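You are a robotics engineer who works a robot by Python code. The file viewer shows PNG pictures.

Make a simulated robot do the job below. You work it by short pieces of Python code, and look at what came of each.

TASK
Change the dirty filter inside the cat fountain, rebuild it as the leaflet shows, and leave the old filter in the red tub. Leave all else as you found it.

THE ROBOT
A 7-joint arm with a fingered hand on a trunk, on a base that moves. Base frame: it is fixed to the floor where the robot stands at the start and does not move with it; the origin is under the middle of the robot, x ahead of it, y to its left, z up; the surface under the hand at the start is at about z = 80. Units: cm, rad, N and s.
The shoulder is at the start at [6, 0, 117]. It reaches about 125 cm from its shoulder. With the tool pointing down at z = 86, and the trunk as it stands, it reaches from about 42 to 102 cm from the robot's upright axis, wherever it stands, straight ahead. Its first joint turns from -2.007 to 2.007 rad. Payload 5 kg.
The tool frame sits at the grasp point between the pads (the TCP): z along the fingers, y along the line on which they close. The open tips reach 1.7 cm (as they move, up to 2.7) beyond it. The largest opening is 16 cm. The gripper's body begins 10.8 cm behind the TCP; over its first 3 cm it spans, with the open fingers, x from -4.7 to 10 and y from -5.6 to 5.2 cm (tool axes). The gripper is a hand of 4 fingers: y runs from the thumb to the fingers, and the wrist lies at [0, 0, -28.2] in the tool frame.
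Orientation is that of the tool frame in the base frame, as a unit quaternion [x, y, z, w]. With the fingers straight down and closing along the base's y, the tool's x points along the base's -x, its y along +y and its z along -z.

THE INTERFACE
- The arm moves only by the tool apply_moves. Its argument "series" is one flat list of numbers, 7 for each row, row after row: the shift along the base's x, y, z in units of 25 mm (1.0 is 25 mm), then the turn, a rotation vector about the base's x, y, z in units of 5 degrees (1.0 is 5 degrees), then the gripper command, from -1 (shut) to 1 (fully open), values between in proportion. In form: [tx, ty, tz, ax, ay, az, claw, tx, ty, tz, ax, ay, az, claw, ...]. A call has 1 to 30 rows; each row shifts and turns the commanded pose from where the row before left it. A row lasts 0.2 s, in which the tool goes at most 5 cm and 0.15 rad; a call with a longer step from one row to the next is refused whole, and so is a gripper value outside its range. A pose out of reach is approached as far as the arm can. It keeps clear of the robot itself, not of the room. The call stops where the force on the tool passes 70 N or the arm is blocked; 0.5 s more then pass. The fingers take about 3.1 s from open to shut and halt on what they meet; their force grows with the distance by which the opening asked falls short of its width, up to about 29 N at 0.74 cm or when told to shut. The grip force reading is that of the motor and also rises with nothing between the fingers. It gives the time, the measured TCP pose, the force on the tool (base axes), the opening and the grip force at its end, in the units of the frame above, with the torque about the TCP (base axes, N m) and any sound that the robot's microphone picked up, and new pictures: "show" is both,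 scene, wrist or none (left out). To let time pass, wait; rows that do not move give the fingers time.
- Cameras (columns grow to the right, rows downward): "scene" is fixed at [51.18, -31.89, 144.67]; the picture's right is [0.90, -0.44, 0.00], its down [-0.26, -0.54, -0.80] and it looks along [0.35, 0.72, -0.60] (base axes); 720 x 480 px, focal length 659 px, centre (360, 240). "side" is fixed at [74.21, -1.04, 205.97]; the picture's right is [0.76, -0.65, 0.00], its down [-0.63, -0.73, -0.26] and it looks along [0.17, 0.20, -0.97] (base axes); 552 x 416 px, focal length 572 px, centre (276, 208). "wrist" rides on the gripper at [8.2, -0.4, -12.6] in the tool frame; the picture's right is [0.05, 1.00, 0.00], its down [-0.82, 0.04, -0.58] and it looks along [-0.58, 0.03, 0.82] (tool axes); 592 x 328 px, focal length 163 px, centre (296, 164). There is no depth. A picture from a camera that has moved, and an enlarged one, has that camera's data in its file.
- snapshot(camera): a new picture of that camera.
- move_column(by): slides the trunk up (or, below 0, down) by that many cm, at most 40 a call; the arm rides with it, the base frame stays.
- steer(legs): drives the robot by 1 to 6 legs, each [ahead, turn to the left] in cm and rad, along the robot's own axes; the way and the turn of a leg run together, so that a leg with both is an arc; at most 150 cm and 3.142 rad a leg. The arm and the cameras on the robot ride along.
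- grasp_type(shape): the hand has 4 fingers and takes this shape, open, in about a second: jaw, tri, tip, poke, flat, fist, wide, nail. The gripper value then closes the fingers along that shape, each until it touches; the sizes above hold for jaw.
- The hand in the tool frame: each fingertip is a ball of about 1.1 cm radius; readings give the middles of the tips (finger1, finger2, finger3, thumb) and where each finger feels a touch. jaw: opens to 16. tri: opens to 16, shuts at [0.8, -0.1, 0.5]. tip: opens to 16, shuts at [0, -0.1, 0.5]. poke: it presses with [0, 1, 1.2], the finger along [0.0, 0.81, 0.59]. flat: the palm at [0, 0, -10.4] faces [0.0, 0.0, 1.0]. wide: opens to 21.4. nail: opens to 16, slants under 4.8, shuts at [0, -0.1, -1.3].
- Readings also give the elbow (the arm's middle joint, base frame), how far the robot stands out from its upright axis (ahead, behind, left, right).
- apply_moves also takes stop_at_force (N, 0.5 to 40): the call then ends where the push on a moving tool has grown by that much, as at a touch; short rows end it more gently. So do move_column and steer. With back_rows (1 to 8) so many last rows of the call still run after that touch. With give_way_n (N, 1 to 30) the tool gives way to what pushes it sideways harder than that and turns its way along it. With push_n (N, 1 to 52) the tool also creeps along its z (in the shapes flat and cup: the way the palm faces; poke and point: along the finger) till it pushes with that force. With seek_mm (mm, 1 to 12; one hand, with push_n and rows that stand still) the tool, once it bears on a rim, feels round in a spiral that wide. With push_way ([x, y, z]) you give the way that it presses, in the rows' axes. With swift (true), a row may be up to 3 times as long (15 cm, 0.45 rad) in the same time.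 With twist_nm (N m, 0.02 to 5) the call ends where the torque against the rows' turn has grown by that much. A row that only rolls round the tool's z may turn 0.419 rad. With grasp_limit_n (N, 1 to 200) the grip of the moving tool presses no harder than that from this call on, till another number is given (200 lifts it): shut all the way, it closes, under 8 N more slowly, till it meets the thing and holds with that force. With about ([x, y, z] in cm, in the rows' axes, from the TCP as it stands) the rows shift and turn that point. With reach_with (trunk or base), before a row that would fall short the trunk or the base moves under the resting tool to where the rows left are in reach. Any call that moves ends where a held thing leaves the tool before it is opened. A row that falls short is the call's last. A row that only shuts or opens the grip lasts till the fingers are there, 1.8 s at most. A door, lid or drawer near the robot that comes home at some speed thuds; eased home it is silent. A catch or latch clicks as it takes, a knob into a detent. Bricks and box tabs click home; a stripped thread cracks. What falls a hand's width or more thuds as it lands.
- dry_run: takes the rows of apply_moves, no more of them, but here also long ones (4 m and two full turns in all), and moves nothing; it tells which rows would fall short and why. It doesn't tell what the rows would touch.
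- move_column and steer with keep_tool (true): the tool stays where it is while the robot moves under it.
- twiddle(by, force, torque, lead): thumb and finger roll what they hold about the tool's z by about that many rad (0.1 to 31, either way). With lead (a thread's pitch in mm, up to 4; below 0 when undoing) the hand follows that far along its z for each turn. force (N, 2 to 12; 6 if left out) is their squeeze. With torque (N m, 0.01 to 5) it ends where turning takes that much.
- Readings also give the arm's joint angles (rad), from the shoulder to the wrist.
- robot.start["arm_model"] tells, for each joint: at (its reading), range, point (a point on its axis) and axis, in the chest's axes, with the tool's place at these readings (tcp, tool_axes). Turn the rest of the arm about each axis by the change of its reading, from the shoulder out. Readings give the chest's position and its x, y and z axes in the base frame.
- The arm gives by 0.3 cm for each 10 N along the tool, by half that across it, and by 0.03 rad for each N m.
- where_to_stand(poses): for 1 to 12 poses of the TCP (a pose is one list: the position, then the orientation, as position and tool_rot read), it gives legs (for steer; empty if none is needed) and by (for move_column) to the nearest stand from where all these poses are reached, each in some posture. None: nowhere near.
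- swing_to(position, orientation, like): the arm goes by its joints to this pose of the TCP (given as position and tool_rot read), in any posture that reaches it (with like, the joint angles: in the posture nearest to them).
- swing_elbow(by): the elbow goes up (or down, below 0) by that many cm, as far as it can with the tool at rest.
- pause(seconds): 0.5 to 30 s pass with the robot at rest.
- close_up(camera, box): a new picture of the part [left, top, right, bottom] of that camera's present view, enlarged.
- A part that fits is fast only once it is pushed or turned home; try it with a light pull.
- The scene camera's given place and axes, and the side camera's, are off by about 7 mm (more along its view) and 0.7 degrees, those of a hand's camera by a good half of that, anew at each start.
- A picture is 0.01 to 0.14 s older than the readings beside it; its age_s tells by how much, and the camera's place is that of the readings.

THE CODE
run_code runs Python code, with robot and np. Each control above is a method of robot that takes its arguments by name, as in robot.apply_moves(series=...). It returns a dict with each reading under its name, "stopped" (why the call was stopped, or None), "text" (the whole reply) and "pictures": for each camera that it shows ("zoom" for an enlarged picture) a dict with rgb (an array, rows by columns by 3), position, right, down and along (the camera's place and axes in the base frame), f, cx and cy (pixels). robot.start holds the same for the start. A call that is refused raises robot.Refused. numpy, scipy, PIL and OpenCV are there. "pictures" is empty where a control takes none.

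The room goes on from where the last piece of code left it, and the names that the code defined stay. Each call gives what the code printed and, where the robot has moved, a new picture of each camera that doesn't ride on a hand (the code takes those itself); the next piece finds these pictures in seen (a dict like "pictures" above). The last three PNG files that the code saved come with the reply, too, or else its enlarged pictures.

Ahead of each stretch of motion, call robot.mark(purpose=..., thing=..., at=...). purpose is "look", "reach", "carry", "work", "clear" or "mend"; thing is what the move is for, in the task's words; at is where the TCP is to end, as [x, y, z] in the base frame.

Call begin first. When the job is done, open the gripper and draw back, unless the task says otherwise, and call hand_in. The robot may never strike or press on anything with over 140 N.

Request:
begin()

```text
The code runs in /workdir/runs/start0.
t: 0.0
position: [70.83, 13.89, 107.42]
tool_rot: [0.0, 1.0, 0.0, 0.0]
wrist_force: [0.4, -0.2, -0.3]
torque: [-0.01, -0.02, 0.0]
finger_gap: 15.99
grasp_force: 0.1
shape: jaw
fingertips: [[2.92, 8.98, 0.72], [0.03, 8.99, 0.7], [-3.05, 9.0, 0.69], [-0.06, -9.23, 0.34]]
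joint angles: [0.012, 0.49, 0.293, 1.73, -0.169, 0.946, -1.223]
elbow: [33.3, 0.78, 158.87]
trunk travel left (down, up): [-52.5, 46.5]
robot x, y, heading: [0.31, -0.13, 0.002]
stands out: [77.3, 31.0, 35.0, 35.0]
chest position: [0.07, 0.04, 117.03]
chest axes: [[1.0, 0.0, -0.0001], [0.0, 1.0, -0.0001], [0.0001, 0.0001, 1.0]]
at 0 s; pictures: scene, side
```

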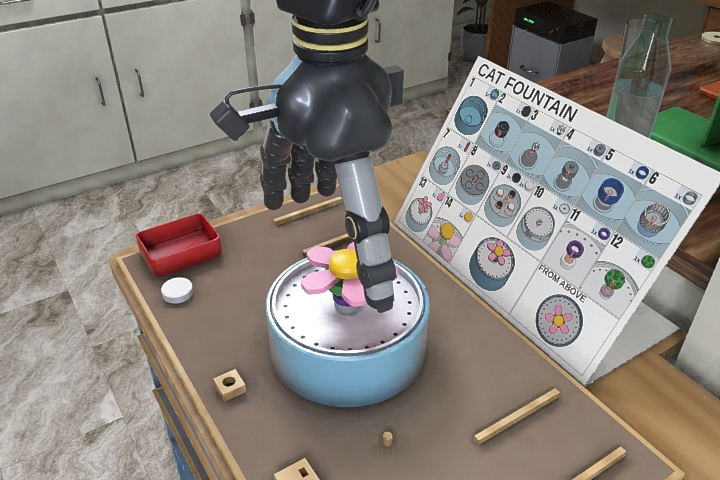

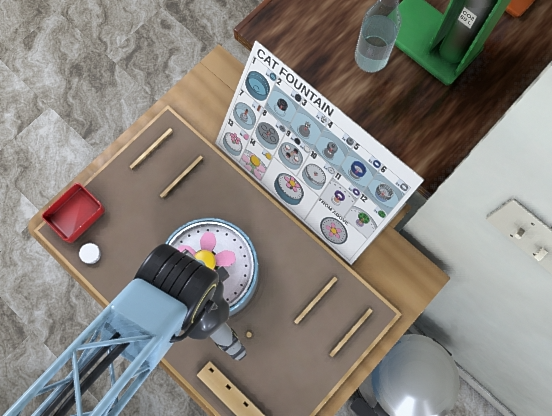

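```python
print(robot.start.keys())
from PIL import Image
def cu(cam, box, name):
    r = robot.close_up(camera=cam, box=box)
    p = r['pictures']['zoom']
    Image.fromarray(p['rgb']).save(name)
    print(name, p['rgb'].shape, p['f'], p['cx'], p['cy'])
    return p
a=cu('scene',[390,50,720,390],'a.png')
b=cu('scene',[440,70,580,190],'b.png')
c=cu('scene',[560,110,720,250],'c.png')
print(robot.start['arm_model'])
for k,v in robot.start['pictures'].items():
    print(k,{x:y for x,y in v.items() if x!='rgb'})
```

```text
dict_keys(['stopped', 'text', 't', 'position', 'tool_rot', 'wrist_force', 'torque', 'finger_gap', 'grasp_force', 'shape', 'fingertips', 'joint angles', 'elbow', 'trunk travel left (down, up)', 'robot x, y, heading', 'stands out', 'chest position', 'chest axes', 'pictures', 'arm_model'])
a.png (480, 720, 3) 930.9 211.8 268.2
b.png (480, 720, 3) 2637.6 -240.0 680.0
c.png (480, 720, 3) 2260.8 -514.3 445.7
{'at': [0.01187, 0.48974, 0.29287, 1.72962, -0.1686, 0.94667, -1.22348], 'range': [[-1.95477, 1.95477], [-0.31416, 2.70526], [-2.56563, 2.56563], [0.03491, 2.56563], [-2.86234, 2.86234], [-2.00713, 2.00713], [-3.00197, 3.00197]], 'point': [[5.99, -0.01, -9.99], [5.99, -0.01, 0.01], [13.03, -0.1, 13.22], [33.13, 0.91, 42.12], [46.97, 5.14, 36.96], [70.89, 13.79, 18.65], [70.89, 13.79, 11.65]], 'axis': [[0.0001, 0.0001, -1.0], [0.0119, 0.9999, 0.0001], [0.4703, -0.0057, 0.8825], [-0.2433, 0.9604, 0.1359], [0.7632, 0.276, -0.5842], [-0.3403, 0.9403, -0.0003], [0.0003, -0.0002, -1.0]], 'slides': [False, False, False, False, False, False, False], 'tcp': [70.89, 13.79, -9.52], 'tool_axes': [[-1.0, 0.0001, -0.0003], [0.0001, 1.0, -0.0002], [0.0003, -0.0002, -1.0]]}
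scene {'position': array([ 51.18, -31.89, 144.67]), 'right': array([ 0.9003, -0.4352,  0.    ]), 'down': array([-0.261 , -0.5399, -0.8003]), 'along': array([ 0.3483,  0.7205, -0.5997]), 'f': 659.4, 'cx': 360.0, 'cy': 240.0, 'age_s': 0.056}
wrist {'position': array([ 62.79,  13.22, 120.02]), 'right': array([-5.200e-02,  9.987e-01,  3.000e-04]), 'down': array([0.8154, 0.0423, 0.5774]), 'along': array([ 0.5765,  0.0303, -0.8165]), 'f': 162.8, 'cx': 296.0, 'cy': 164.0, 'age_s': 0.027}
side {'position': array([ 74.21,  -1.04, 205.97]), 'right': array([ 0.7613, -0.6483,  0.    ]), 'down': array([-0.6259, -0.735 , -0.2608]), 'along': array([ 0.1691,  0.1985, -0.9654]), 'f': 571.5, 'cx': 276.0, 'cy': 208.0, 'age_s': 0.052}
at 0 s; pictures: a.png, b.png, c.png
```

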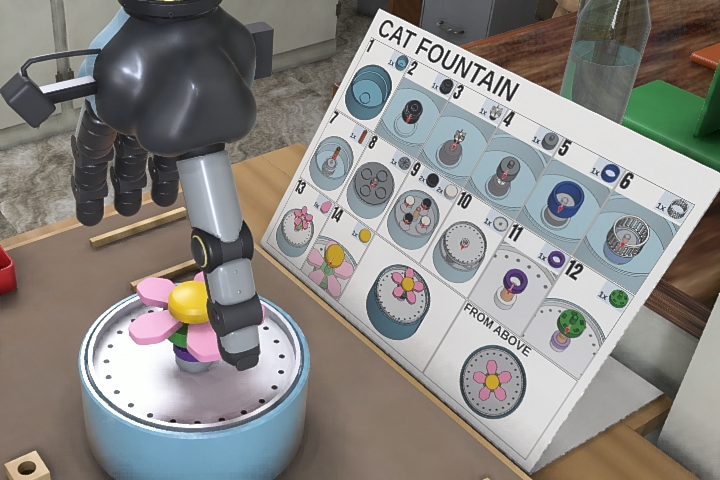

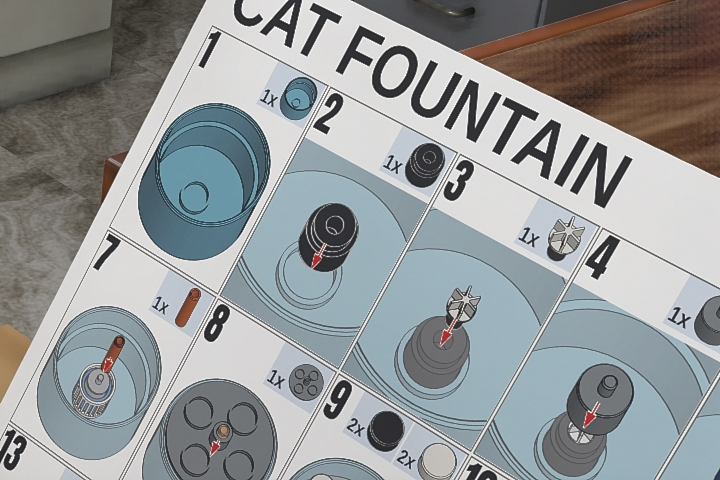

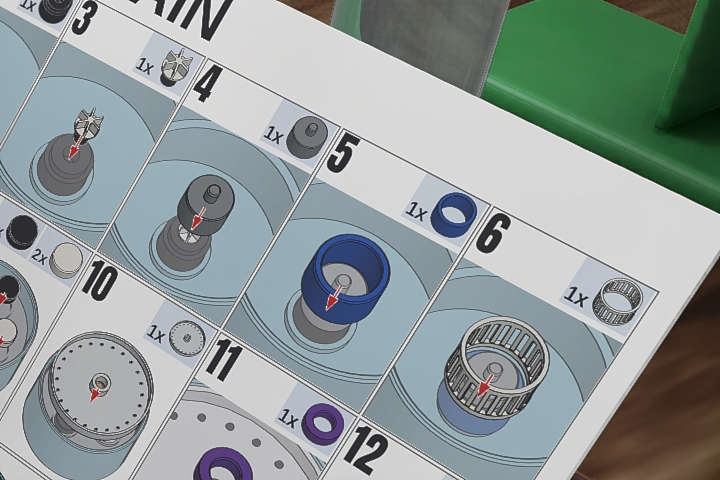

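```python
a=cu('scene',[450,150,570,250],'a.png')
b=cu('scene',[545,215,665,320],'b.png')
c=cu('scene',[390,180,520,295],'c.png')
```

```text
a.png (480, 720, 3) 3165.1 -360.0 432.0
b.png (480, 720, 3) 3014.4 -760.0 114.3
c.png (480, 720, 3) 2752.3 -36.5 250.4
at 0 s; pictures: a.png, b.png, c.png
```

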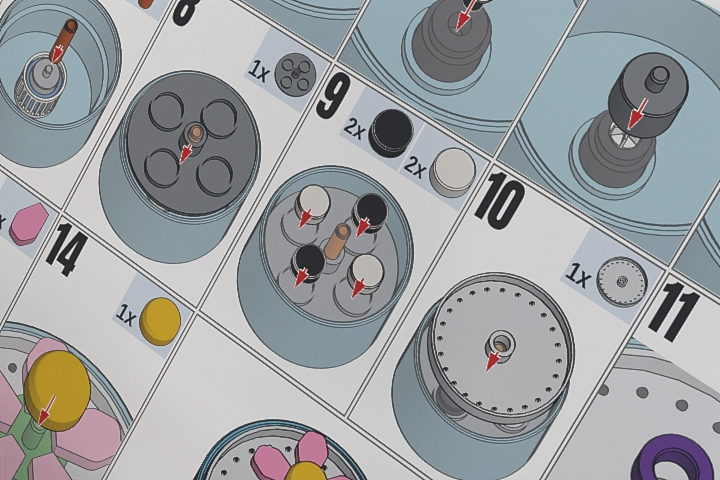

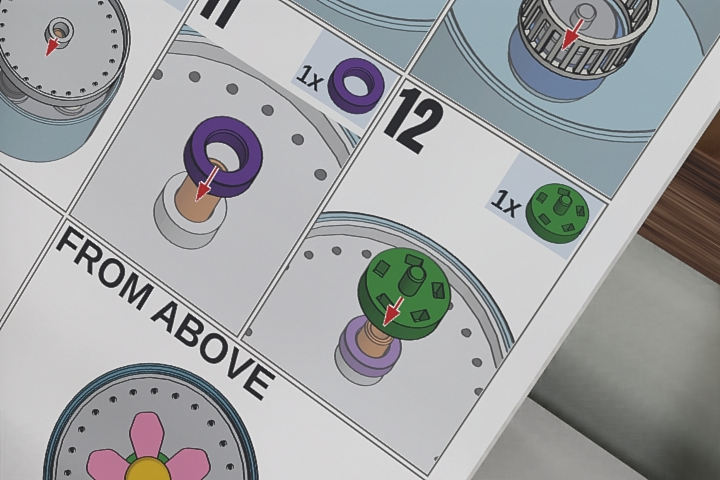

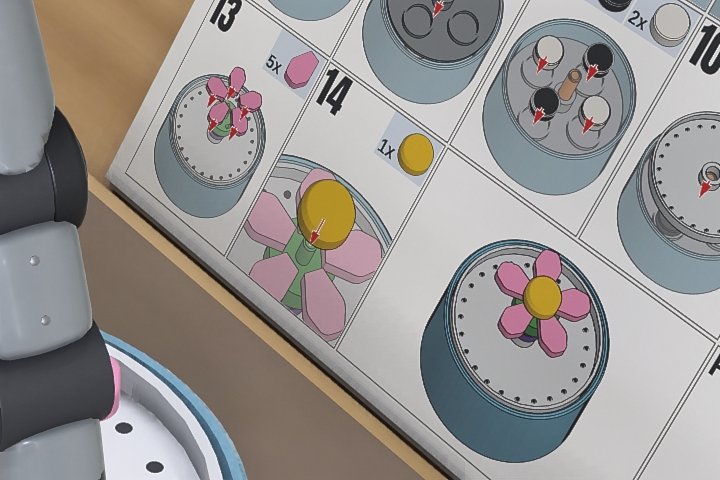

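```python
a=cu('scene',[255,230,435,410],'a.png')
b=cu('side',[150,200,280,320],'b.png')
c=cu('scene',[110,200,290,320],'c.png')
```

```text
a.png (480, 720, 3) 1758.4 400.0 26.7
b.png (416, 552, 3) 1981.1 487.5 27.7
c.png (480, 720, 3) 2637.6 1000.0 160.0
at 0 s; pictures: a.png, b.png, c.png
```

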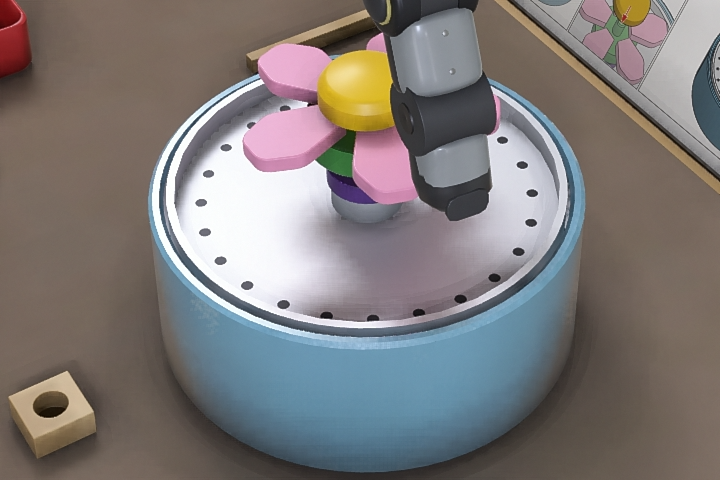

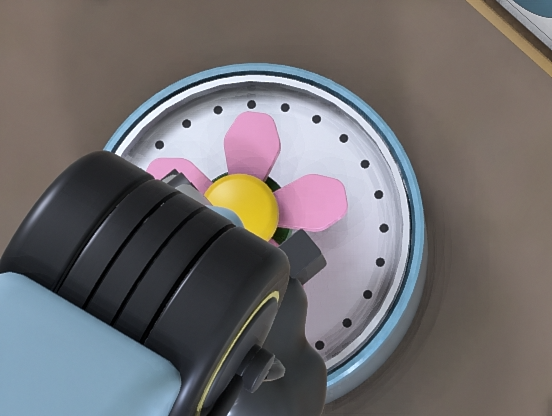

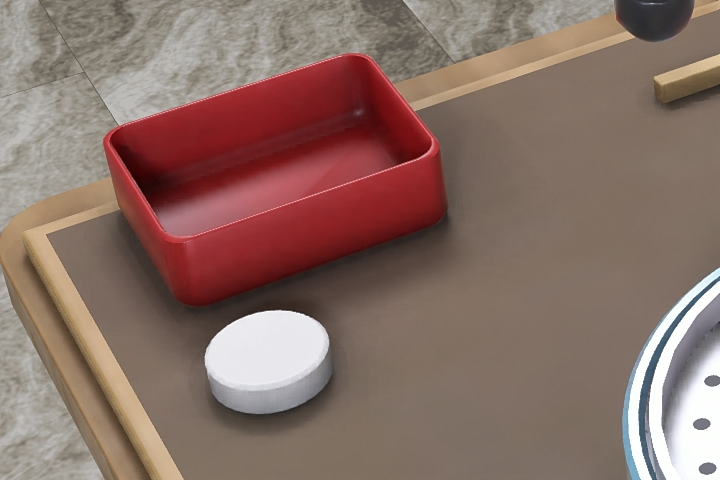

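```python
r=robot.snapshot(camera='wrist')
Image.fromarray(r['pictures']['wrist']['rgb']).resize((1184,656),Image.LANCZOS).save('a.png')
b=cu('side',[170,260,410,416],'b.png')
c=cu('scene',[200,350,420,480],'c.png')
```

```text
b.png (416, 552, 3) 1314.4 243.8 -62.4
c.png (480, 720, 3) 2158.0 523.6 -305.5
at 0 s; pictures: a.png, b.png, c.png
```

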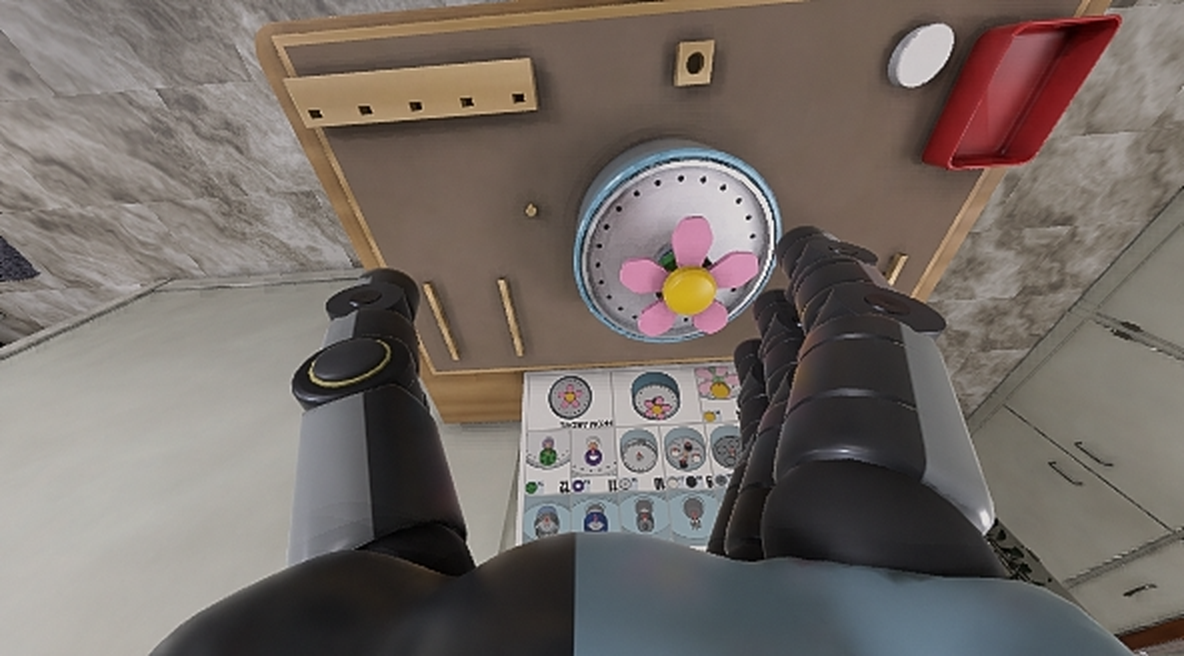

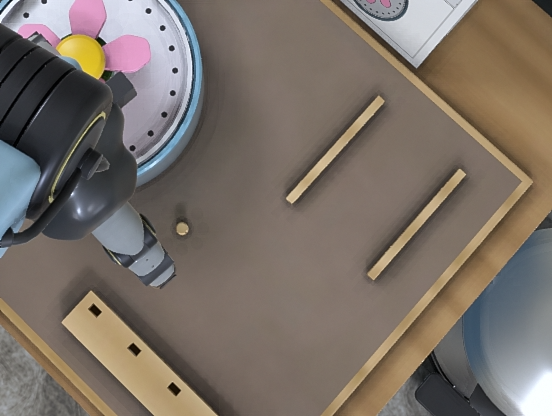

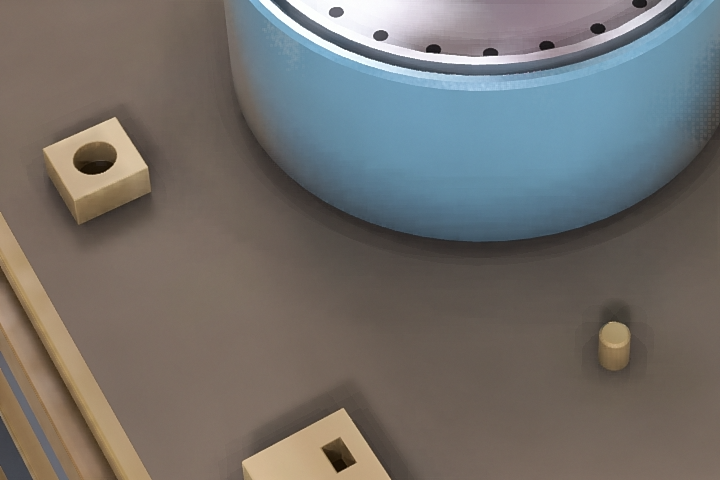

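```python
a=cu('scene',[575,245,655,305],'a.png')
b=cu('scene',[400,200,490,265],'b.png')
c=cu('scene',[545,215,625,275],'c.png')
```

```text
a.png (480, 720, 3) 5275.2 -1680.0 -40.0
b.png (480, 720, 3) 4869.4 -267.7 295.4
c.png (480, 720, 3) 5275.2 -1440.0 200.0
at 0 s; pictures: a.png, b.png, c.png
```

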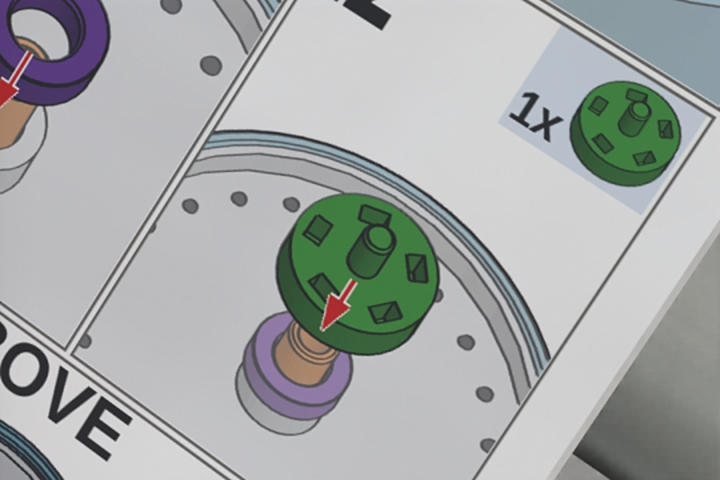

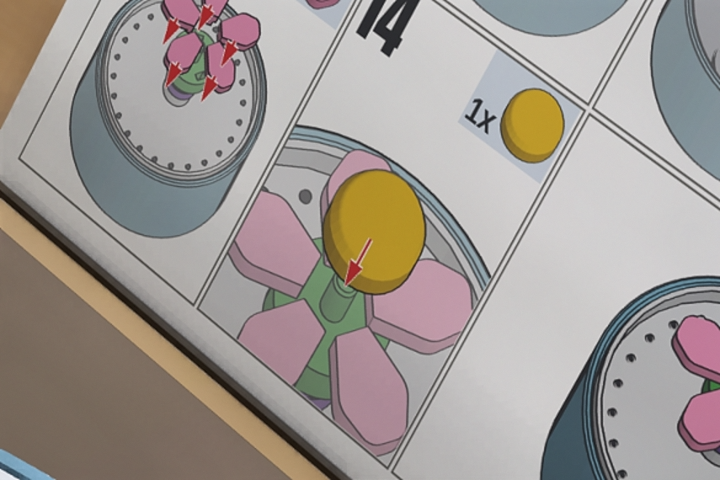

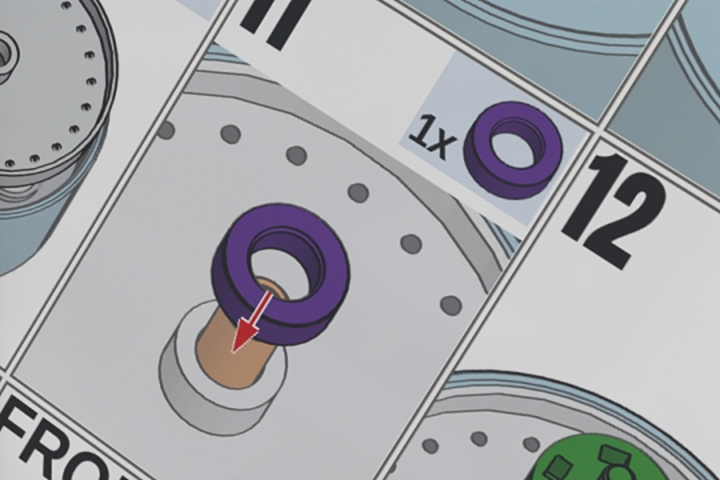

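```python
a=cu('side',[300,150,392,250],'a.png')
b=cu('side',[215,115,307,195],'b.png')
c=cu('scene',[295,238,405,322],'c.png')
```

```text
a.png (416, 552, 3) 2377.3 -15.2 241.3
b.png (416, 552, 3) 2971.7 354.0 483.6
c.png (480, 720, 3) 3768.0 417.1 11.4
at 0 s; pictures: a.png, b.png, c.png
```

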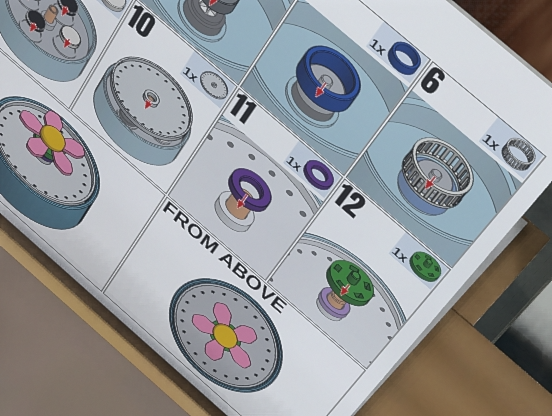

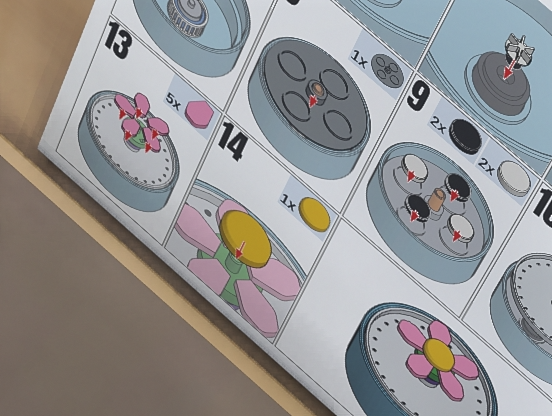

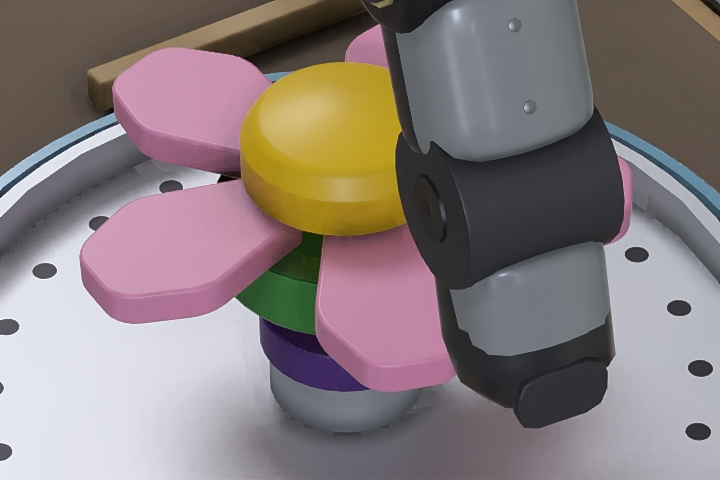

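```python
import cv2, pickle
from scipy.spatial.transform import Rotation as Rot
from scipy.optimize import least_squares
P0=robot.start['pictures']
def ray(p,u,v):
    d=np.array(p['along'])+np.array(p['right'])*(u-p['cx'])/p['f']+np.array(p['down'])*(v-p['cy'])/p['f']
    return np.array(p['position'],float), d/np.linalg.norm(d)
def onz(p,u,v,z):
    o,d=ray(p,u,v); return o+d*(z-o[2])/d[2]
def proj(p,X):
    X=np.asarray(X,float)-np.array(p['position']); zz=X@np.array(p['along'])
    return np.stack([p['cx']+p['f']*(X@np.array(p['right']))/zz,p['cy']+p['f']*(X@np.array(p['down']))/zz],-1)
def tri(*obs):
    A=np.zeros((3,3));b=np.zeros(3);R=[]
    for p,u,v in obs:
        o,d=ray(p,u,v);M=np.eye(3)-np.outer(d,d);A+=M;b+=M@o;R.append((o,M))
    X=np.linalg.solve(A,b)
    return X.round(2),[round(float(np.linalg.norm(M@(X-o))),2) for o,M in R]
S,D,W=P0['scene'],P0['side'],P0['wrist']
print('yellow',tri((S,345,261),(D,205,259),(W,344.5,145.5)))
print('peg',tri((S,387.5,435),(D,249,334.5),(W,266,105.5)))
print('filter',tri((S,177,287),(D,89,253),(W,462,27.5)))
print('block',tri((S,229,382),(W,347.5,31)))
print('hole1',tri((S,303.5,475),(D,211,370),(W,259,49)))
for n,(u,v) in dict(r1a=(132,167),r1b=(171,131),r2a=(163,195),r2b=(202,158),r3a=(296,322),r3b=(335,280),r4a=(332,355),r4b=(371,311),tub=(73,212)).items():
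    print(n,onz(D,u,v,81).round(1))
```

```text
yellow (array([75.82, 22.46, 96.44]), [0.47, 0.49, 0.67])
peg (array([73.37,  7.15, 84.17]), [0.21, 0.34, 0.34])
filter (array([58.34, 42.4 , 83.54]), [0.37, 0.38, 0.6])
block (array([59.93, 21.74, 84.75]), [0.05, 0.05])
hole1 (array([63.18,  6.54, 84.5 ]), [0.11, 0.13, 0.12])
r1a [77.1 53.7 81. ]
r1b [89.5 54.9 81. ]
r2a [78.5 43.7 81. ]
r2b [90.8 44.9 81. ]
r3a [82.9  2.5 81. ]
r3b [95.3  3.8 81. ]
r4a [84.2 -7.6 81. ]
r4b [96.8 -6.2 81. ]
tub [60.6 53.7 81. ]
at 0 s; pictures: none, as the robot has not moved
```

```python
Z={}
Z['w_f']=cu('wrist',[275,62,405,178],'a.png')
Z['w_rack']=cu('wrist',[135,15,283,115],'b.png')
Z['w_blk']=cu('wrist',[325,0,495,70],'c.png')
```

```text
a.png (328, 592, 3) 460.5 171.6 288.4
b.png (328, 592, 3) 534.1 581.4 488.7
c.png (328, 592, 3) 567.1 -101.0 571.1
at 0 s; pictures: a.png, b.png, c.png
```

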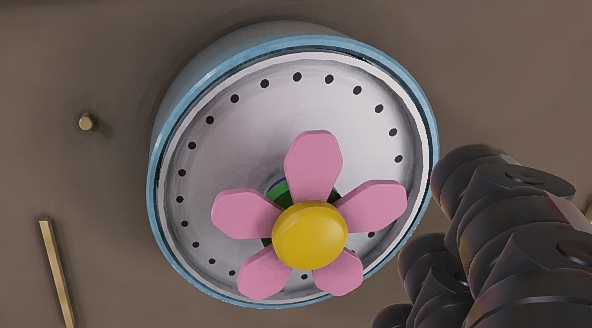

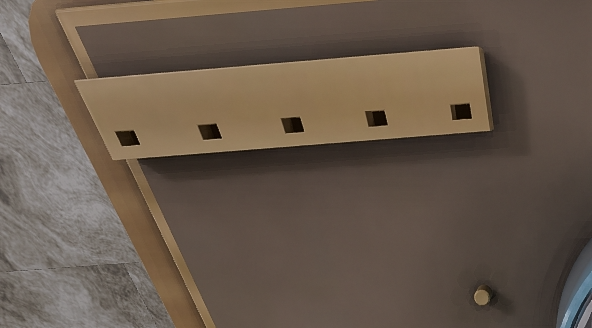

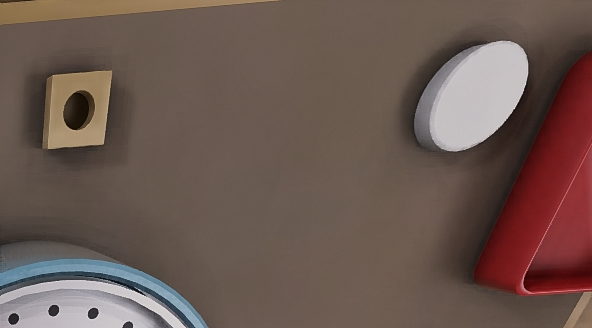

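```python
SZ={'scene':(720,480),'side':(552,416),'wrist':(592,328)}
def mosaic(cam,box=None,s=4):
    Wd,Hd=SZ[cam]; tw,th=Wd//s,Hd//s
    if box is None: box=[0,0,Wd,Hd]
    nx=int(np.ceil((box[2]-box[0])/tw)); ny=int(np.ceil((box[3]-box[1])/th))
    x0=int(max(0,min(box[0],Wd-nx*tw))); y0=int(max(0,min(box[1],Hd-ny*th)))
    out=np.zeros((ny*Hd,nx*Wd,3),np.uint8); first=None
    for j in range(ny):
        for i in range(nx):
            p=robot.close_up(camera=cam,box=[x0+i*tw,y0+j*th,x0+(i+1)*tw,y0+(j+1)*th])['pictures']['zoom']
            out[j*Hd:(j+1)*Hd,i*Wd:(i+1)*Wd]=p['rgb']
            if first is None: first=dict(p)
    first['rgb']=out; first['cam']=cam; first['x0']=x0; first['y0']=y0; first['s']=s
    return first
def view(p,box,name,k=1,marks=(),grid=50,curves=()):
    x0,y0,x1,y1=[int(v) for v in box]; x0=max(x0,0);y0=max(y0,0)
    im=cv2.resize(np.ascontiguousarray(p['rgb'][y0:y1,x0:x1]),None,fx=k,fy=k,interpolation=cv2.INTER_CUBIC)
    if grid:
        for x in range(-(-x0//grid)*grid,x1,grid):
            cv2.line(im,(int((x-x0)*k),0),(int((x-x0)*k),8),(255,255,0),1); cv2.putText(im,str(x),(int((x-x0)*k)+2,18),0,0.35,(255,255,0),1)
        for y in range(-(-y0//grid)*grid,y1,grid):
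            cv2.line(im,(0,int((y-y0)*k)),(8,int((y-y0)*k)),(255,255,0),1); cv2.putText(im,str(y),(10,int((y-y0)*k)+4),0,0.35,(255,255,0),1)
    for m in marks:
        c=(int(round((m[0]-x0)*k-.5)),int(round((m[1]-y0)*k-.5))); cv2.drawMarker(im,c,(0,255,0),cv2.MARKER_CROSS,9,1)
        if len(m)>2: cv2.putText(im,str(m[2]),(c[0]+5,c[1]-5),0,0.4,(0,255,0),1)
    for c in curves:
        pts=(((np.asarray(c)-[x0,y0])*k-.5)*16).round().astype(np.int32)
        cv2.polylines(im,[pts],False,(0,255,255),1,cv2.LINE_AA,4)
    Image.fromarray(im).save(name)
MS0=mosaic('scene',s=4); MD0=mosaic('side',s=4); MW0=mosaic('wrist',s=4)
for m in (MS0,MD0,MW0): print(m['rgb'].shape,m['f'],m['cx'],m['cy'])
view(MS0,[750,1300,1750,1920],'a.png')
view(MD0,[700,1000,1600,1664],'b.png')
view(MW0,[500,0,1600,760],'c.png')
print(robot.snapshot(camera='side').keys())
```

```text
(1920, 2880, 3) 2637.6 1440.0 960.0
(1664, 2208, 3) 2285.9 1104.0 832.0
(1312, 2368, 3) 651.4 1184.0 656.0
dict_keys(['stopped', 'text', 'taken', 'pictures'])
at 0 s; pictures: a.png, b.png, c.png
```

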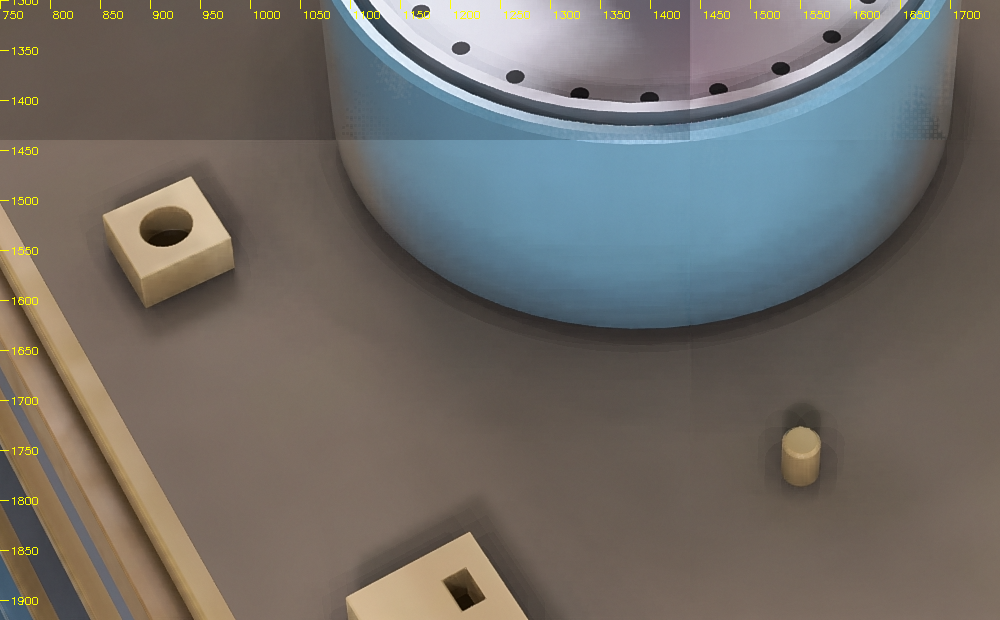

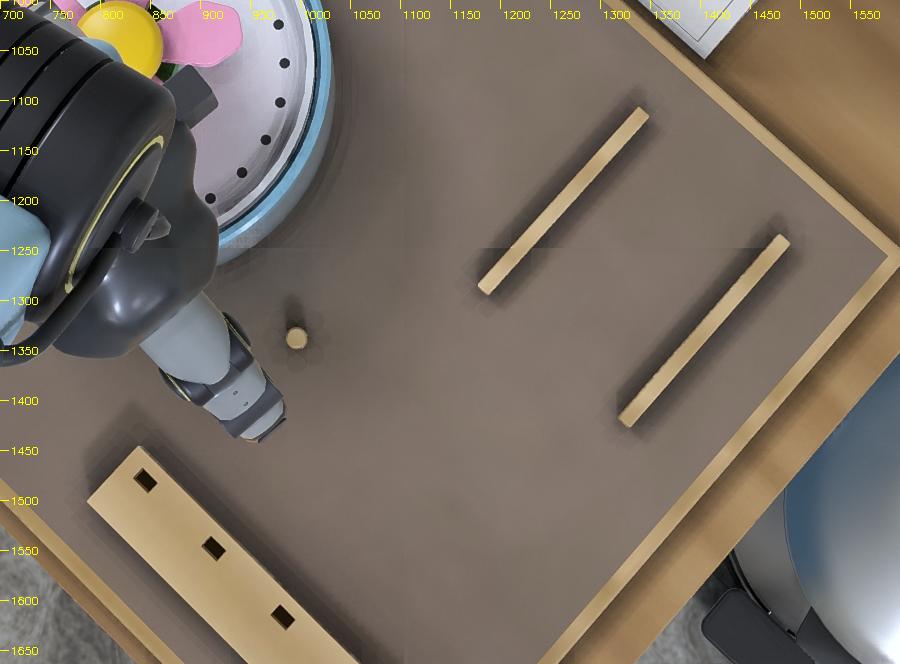

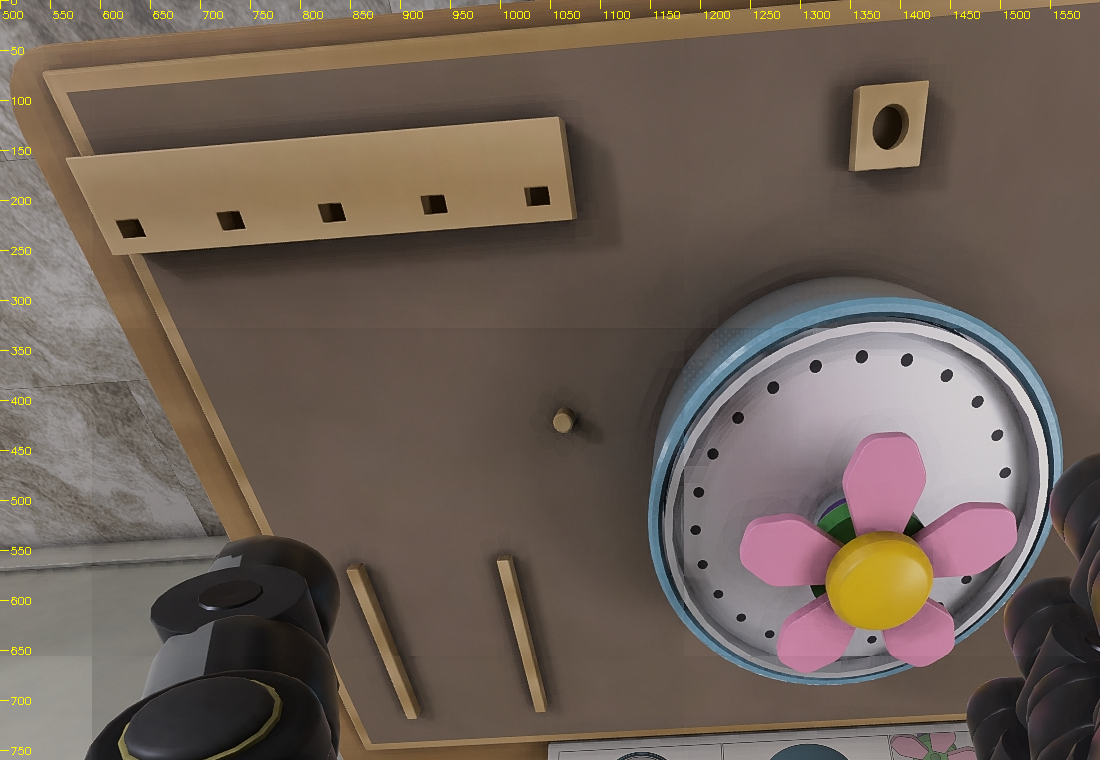

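```python
view(MS0,[1800,1450,2800,1920],'a.png')
view(MS0,[400,750,1750,1450],'b.png')
view(MD0,[80,400,1080,1150],'c.png')
```

```text
at 0 s; pictures: a.png, b.png, c.png
```

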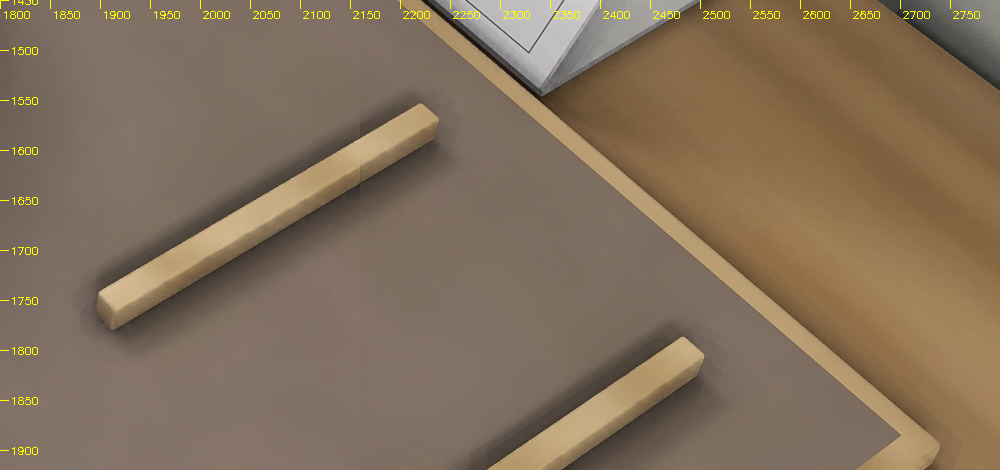

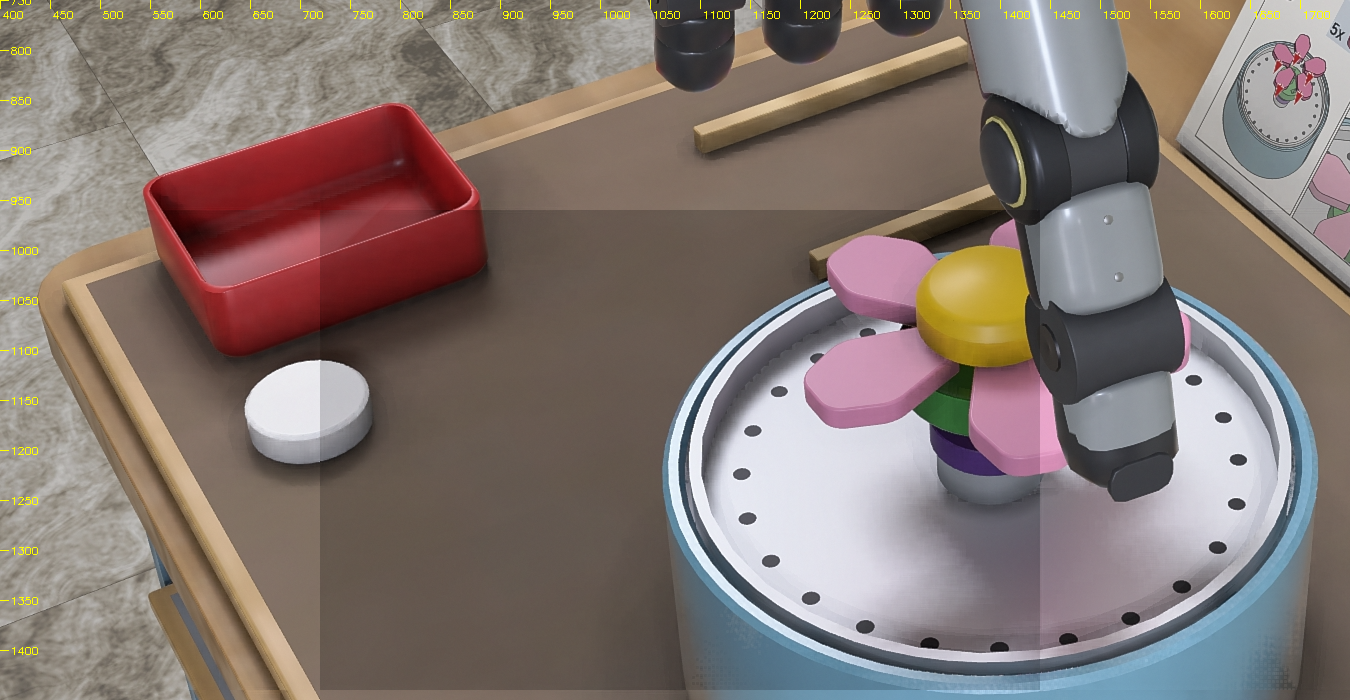

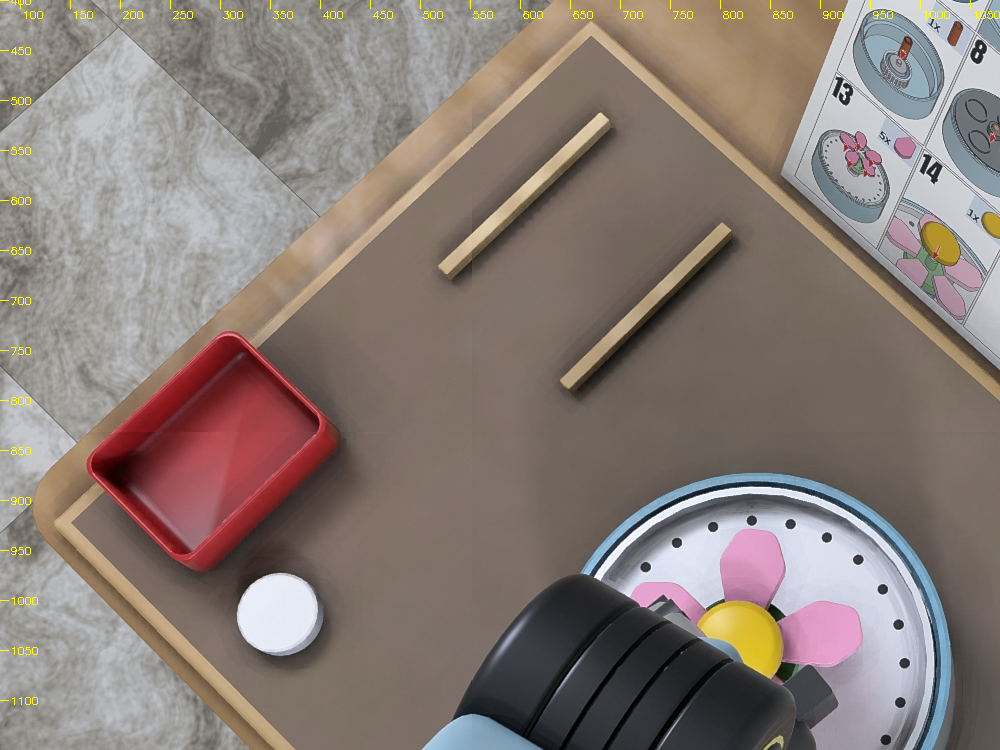

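```python
def blob(p,u,v,r=10):
    g=p['rgb'].astype(float).mean(2)
    for _ in range(2):
        x0,y0=int(u)-r,int(v)-r
        c=g[y0:y0+2*r+1,x0:x0+2*r+1]
        bg=np.percentile(c,65); lo=c.min()
        m=(c<(bg+lo)/2).astype(np.uint8)
        n,lab=cv2.connectedComponents(m)
        ys,xs=np.nonzero(m); k=np.argmin((ys-r)**2+(xs-r)**2)
        ys,xs=np.nonzero(lab==lab[ys[k],xs[k]])
        u,v=xs.mean()+x0+.5,ys.mean()+y0+.5
    return u,v
hs=[(1179,1141),(1152,1180),(1141,1223),(1147,1268),(1171,1311),(1211,1348),(1265,1376),(1530,1368),(1582,1336),(1617,1297),(1636,1254),(1638,1209),(1623,1167),(1593,1130)]
hd=[(726,967),(757,943),(793,927),(832,921),(871,925),(907,938),(938,960),(963,989),(978,1025),(985,1063),(980,1102),(966,1140),(942,1173),(910,1198)]
hw=[(1505,473),(1497,435),(1477,402),(1447,376),(1407,360),(1362,357),(1315,366),(1273,387),(1238,417),(1213,454),(1198,492),(1196,530),(1203,564),(1218,594),(1241,618),(1269,634)]
HS=[blob(MS0,*h,r=12) for h in hs];HD=[blob(MD0,*h) for h in hd];HW=[blob(MW0,*h) for h in hw]
def circ(P):
    P=np.array(P)[:,:2];A=np.c_[2*P,np.ones(len(P))];s=np.linalg.lstsq(A,(P**2).sum(1),rcond=None)[0]
    return s[:2],np.sqrt(s[2]+s[0]**2+s[1]**2)
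for m,H in((MS0,HS),(MD0,HD),(MW0,HW)):
    Pp=np.array([onz(m,*h,90.5) for h in H]);c,r=circ(Pp)
    print(c.round(2),round(r,2),np.degrees(np.arctan2(Pp[:,1]-c[1],Pp[:,0]-c[0])).round(1))
```

```text
[75.65 22.14] 7.53 [ 126.7  141.6  156.6  171.7 -173.3 -158.2 -143.2  -83.2  -68.2  -53.3
  -38.3  -23.4   -8.3    6.7]
[75.83 22.15] 7.74 [ 96.6  81.7  66.7  51.6  36.7  21.6   6.6  -8.4 -23.4 -38.3 -53.3 -68.3
 -83.4 -98.3]
[75.22 21.8 ] 7.35 [ 111.8  126.7  141.6  156.6  171.6 -173.4 -158.4 -143.3 -128.2 -113.2
  -98.2  -83.3  -68.3  -53.4  -38.4  -23.5]
at 0 s; pictures: none, as the robot has not moved
```

```python
def corr(p,c):
    # c: 3 shift, 3 rot in the camera's own axes
    Rc=np.array([p['right'],p['down'],p['along']],float).T
    U,_,Vt=np.linalg.svd(Rc);Rc=U@Vt
    Rn=Rc@Rot.from_rotvec(c[3:6]).as_matrix()
    q=dict(p);q['position']=np.array(p['position'])+Rc@c[:3];q['right'],q['down'],q['along']=Rn.T
    return q
OBS=[] # (pic, name, u, v)
def add(p,d):
    for k,(u,v) in d.items(): OBS.append((p,k,u,v))
add(MS0,dict(bA=(853,1515),bB=(941,1477),bC=(981,1537),bD=(891,1578),bH=(916,1526),peg=(1551,1741),kA=(1220,1833),kB=(1096,1898),k1=(1214,1889),
 r3n=(1906.5,1749.5),r3f=(2229.5,1561),r4f=(2493,1796),r1n=(1097,881.5),r1f=(1364,791),r2n=(1213.5,1007),fil=(707,1148),tc=(464,1033)))
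add(MD0,dict(peg=(996.5,1339),kA=(838,1447),kB=(787,1501),k1=(845.5,1480),k2=(914,1548),k3=(983,1616.5),r3n=(1183,1290.5),r3f=(1343.5,1111.5),r4n=(1323.5,1423),r4f=(1485,1238.5),
 r1n=(523.5,670.5),r1f=(685.5,517),r2n=(645,785.5),r2f=(807,627),fil=(357.5,1014),tc=(134,923)))
add(MW0,dict(kA=(1072,219),kB=(1059,117),k1=(1037,196),k2=(934,204),k3=(832,212),k4=(731,220),k5=(631,228),bD=(1358,87),bA=(1429,81),bB=(1419,166),bC=(1354,171),bH=(1390.5,126),peg=(1062.5,421),
 r3n=(1002.5,560.5),r3f=(1040,712),r4n=(853,569),r4f=(912,718)))
HOBS=[]
for m,H in((MS0,HS),(MD0,HD),(MW0,HW)):
    Pp=np.array([onz(m,*h,90.5) for h in H]);c,r=circ(Pp)
    for h,P in zip(H,Pp):
        k=int(round((np.degrees(np.arctan2(P[1]-c[1],P[0]-c[0]))-6.7)/15))
        HOBS.append((m,k,h[0],h[1]))
CI={'scene':0,'side':1,'wrist':2}
def BA(verbose=True):
    names=sorted({o[1] for o in OBS}); grp=lambda n: n[0] if n[0] in 'bkr' else n
    gs=sorted({grp(n) for n in names})
    x0=[0.]*18+[75.6,22.1,90.5,7.5,np.radians(6.7)]+[84.]*len(gs)
    for n in names:
        o=[o for o in OBS if o[1]==n][0]; x0+=list(onz(o[0],o[2],o[3],84)[:2])
    def unpack(x):
        zs=dict(zip(gs,x[23:23+len(gs)])); xy=x[23+len(gs):].reshape(-1,2)
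        return {n:np.array([*xy[i],zs[grp(n)]]) for i,n in enumerate(names)}
    def res(x):
        C=x[:18].reshape(3,6);pts=unpack(x);r=[];cache={}
        def cp(p):
            if id(p) not in cache: cache[id(p)]=corr(p,C[CI[p['cam']]])
            return cache[id(p)]
        for p,n,u,v in OBS: r+=list((proj(cp(p),pts[n])-[u,v])/1.0)
        for p,k,u,v in HOBS:
            a=x[22]+np.radians(15*k); r+=list((proj(cp(p),[x[18]+x[21]*np.cos(a),x[19]+x[21]*np.sin(a),x[20]])-[u,v])/0.5)
        sg=np.array([[.4,.4,.7,.007,.007,.007]]*2+[[.22,.22,.35,.004,.004,.004]])
        return np.r_[r,(C/sg).ravel()]
    s=least_squares(res,x0,loss='soft_l1',x_scale='jac')
    C=s.x[:18].reshape(3,6);pts=unpack(s.x)
    cov=np.linalg.inv(s.jac.T@s.jac)
    if verbose:
        print('rms',np.sqrt((s.fun**2).mean()),'max',abs(s.fun).max());print(C.round(4));print('dish',s.x[18:23].round(3),'sd',np.sqrt(np.diag(cov))[18:23].round(3))
        for n in names: print(n,pts[n].round(2),end='; ')
    return C,pts,s.x[18:23]
CC,PTS,DISH=BA()
def cal(p,cam=None): return corr(p,CC[CI[cam or p['cam']]])
```

```text
rms 0.4074003460535141 max 2.1741936458914943
[[-8.2100e-02  5.4310e-01 -1.5219e+00 -5.0000e-04  4.8000e-03 -1.7000e-03]
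 [ 7.5300e-02  1.5300e-02  7.6390e-01  1.6000e-03  1.0000e-04 -1.2000e-03]
 [ 1.0200e-01  1.0430e-01 -1.1870e-01 -6.1000e-03  3.0000e-03  5.0000e-04]]
dish [76.144 22.524 89.003  7.797  0.118] sd [0.274 0.284 0.526 0.094 0.003]
bA [58.39 23.87 82.55]; bB [61.32 24.2  82.55]; bC [61.68 21.29 82.55]; bD [58.74 20.91 82.55]; bH [60.   22.58 82.55]; fil [58.42 42.9  82.59]; k1 [63.42  6.62 82.9 ]; k2 [63.99  1.74 82.9 ]; k3 [64.56 -3.11 82.9 ]; k4 [65.12 -7.99 82.9 ]; k5 [ 65.7  -12.86  82.9 ]; kA [64.21  8.17 82.9 ]; kB [60.49  7.76 82.9 ]; peg [73.87  7.12 82.54]; r1f [89.86 54.66 82.1 ]; r1n [77.05 53.2  82.1 ]; r2f [91.02 44.79 82.1 ]; r2n [78.2  43.27 82.1 ]; r3f [95.84  4.2  82.1 ]; r3n [83.02  2.71 82.1 ]; r4f [97.   -5.72 82.1 ]; r4n [84.15 -7.19 82.1 ]; tc [51.72 55.73 80.99];
at 0 s; pictures: none, as the robot has not moved
```

```python
view(MS0,[1180,950,1620,1280],'a.png',k=2.5,grid=20)
view(MW0,[1220,410,1540,690],'b.png',k=3,grid=20)
view(MD0,[700,900,960,1100],'c.png',k=4,grid=20)
```

```text
at 0 s; pictures: a.png, b.png, c.png
```

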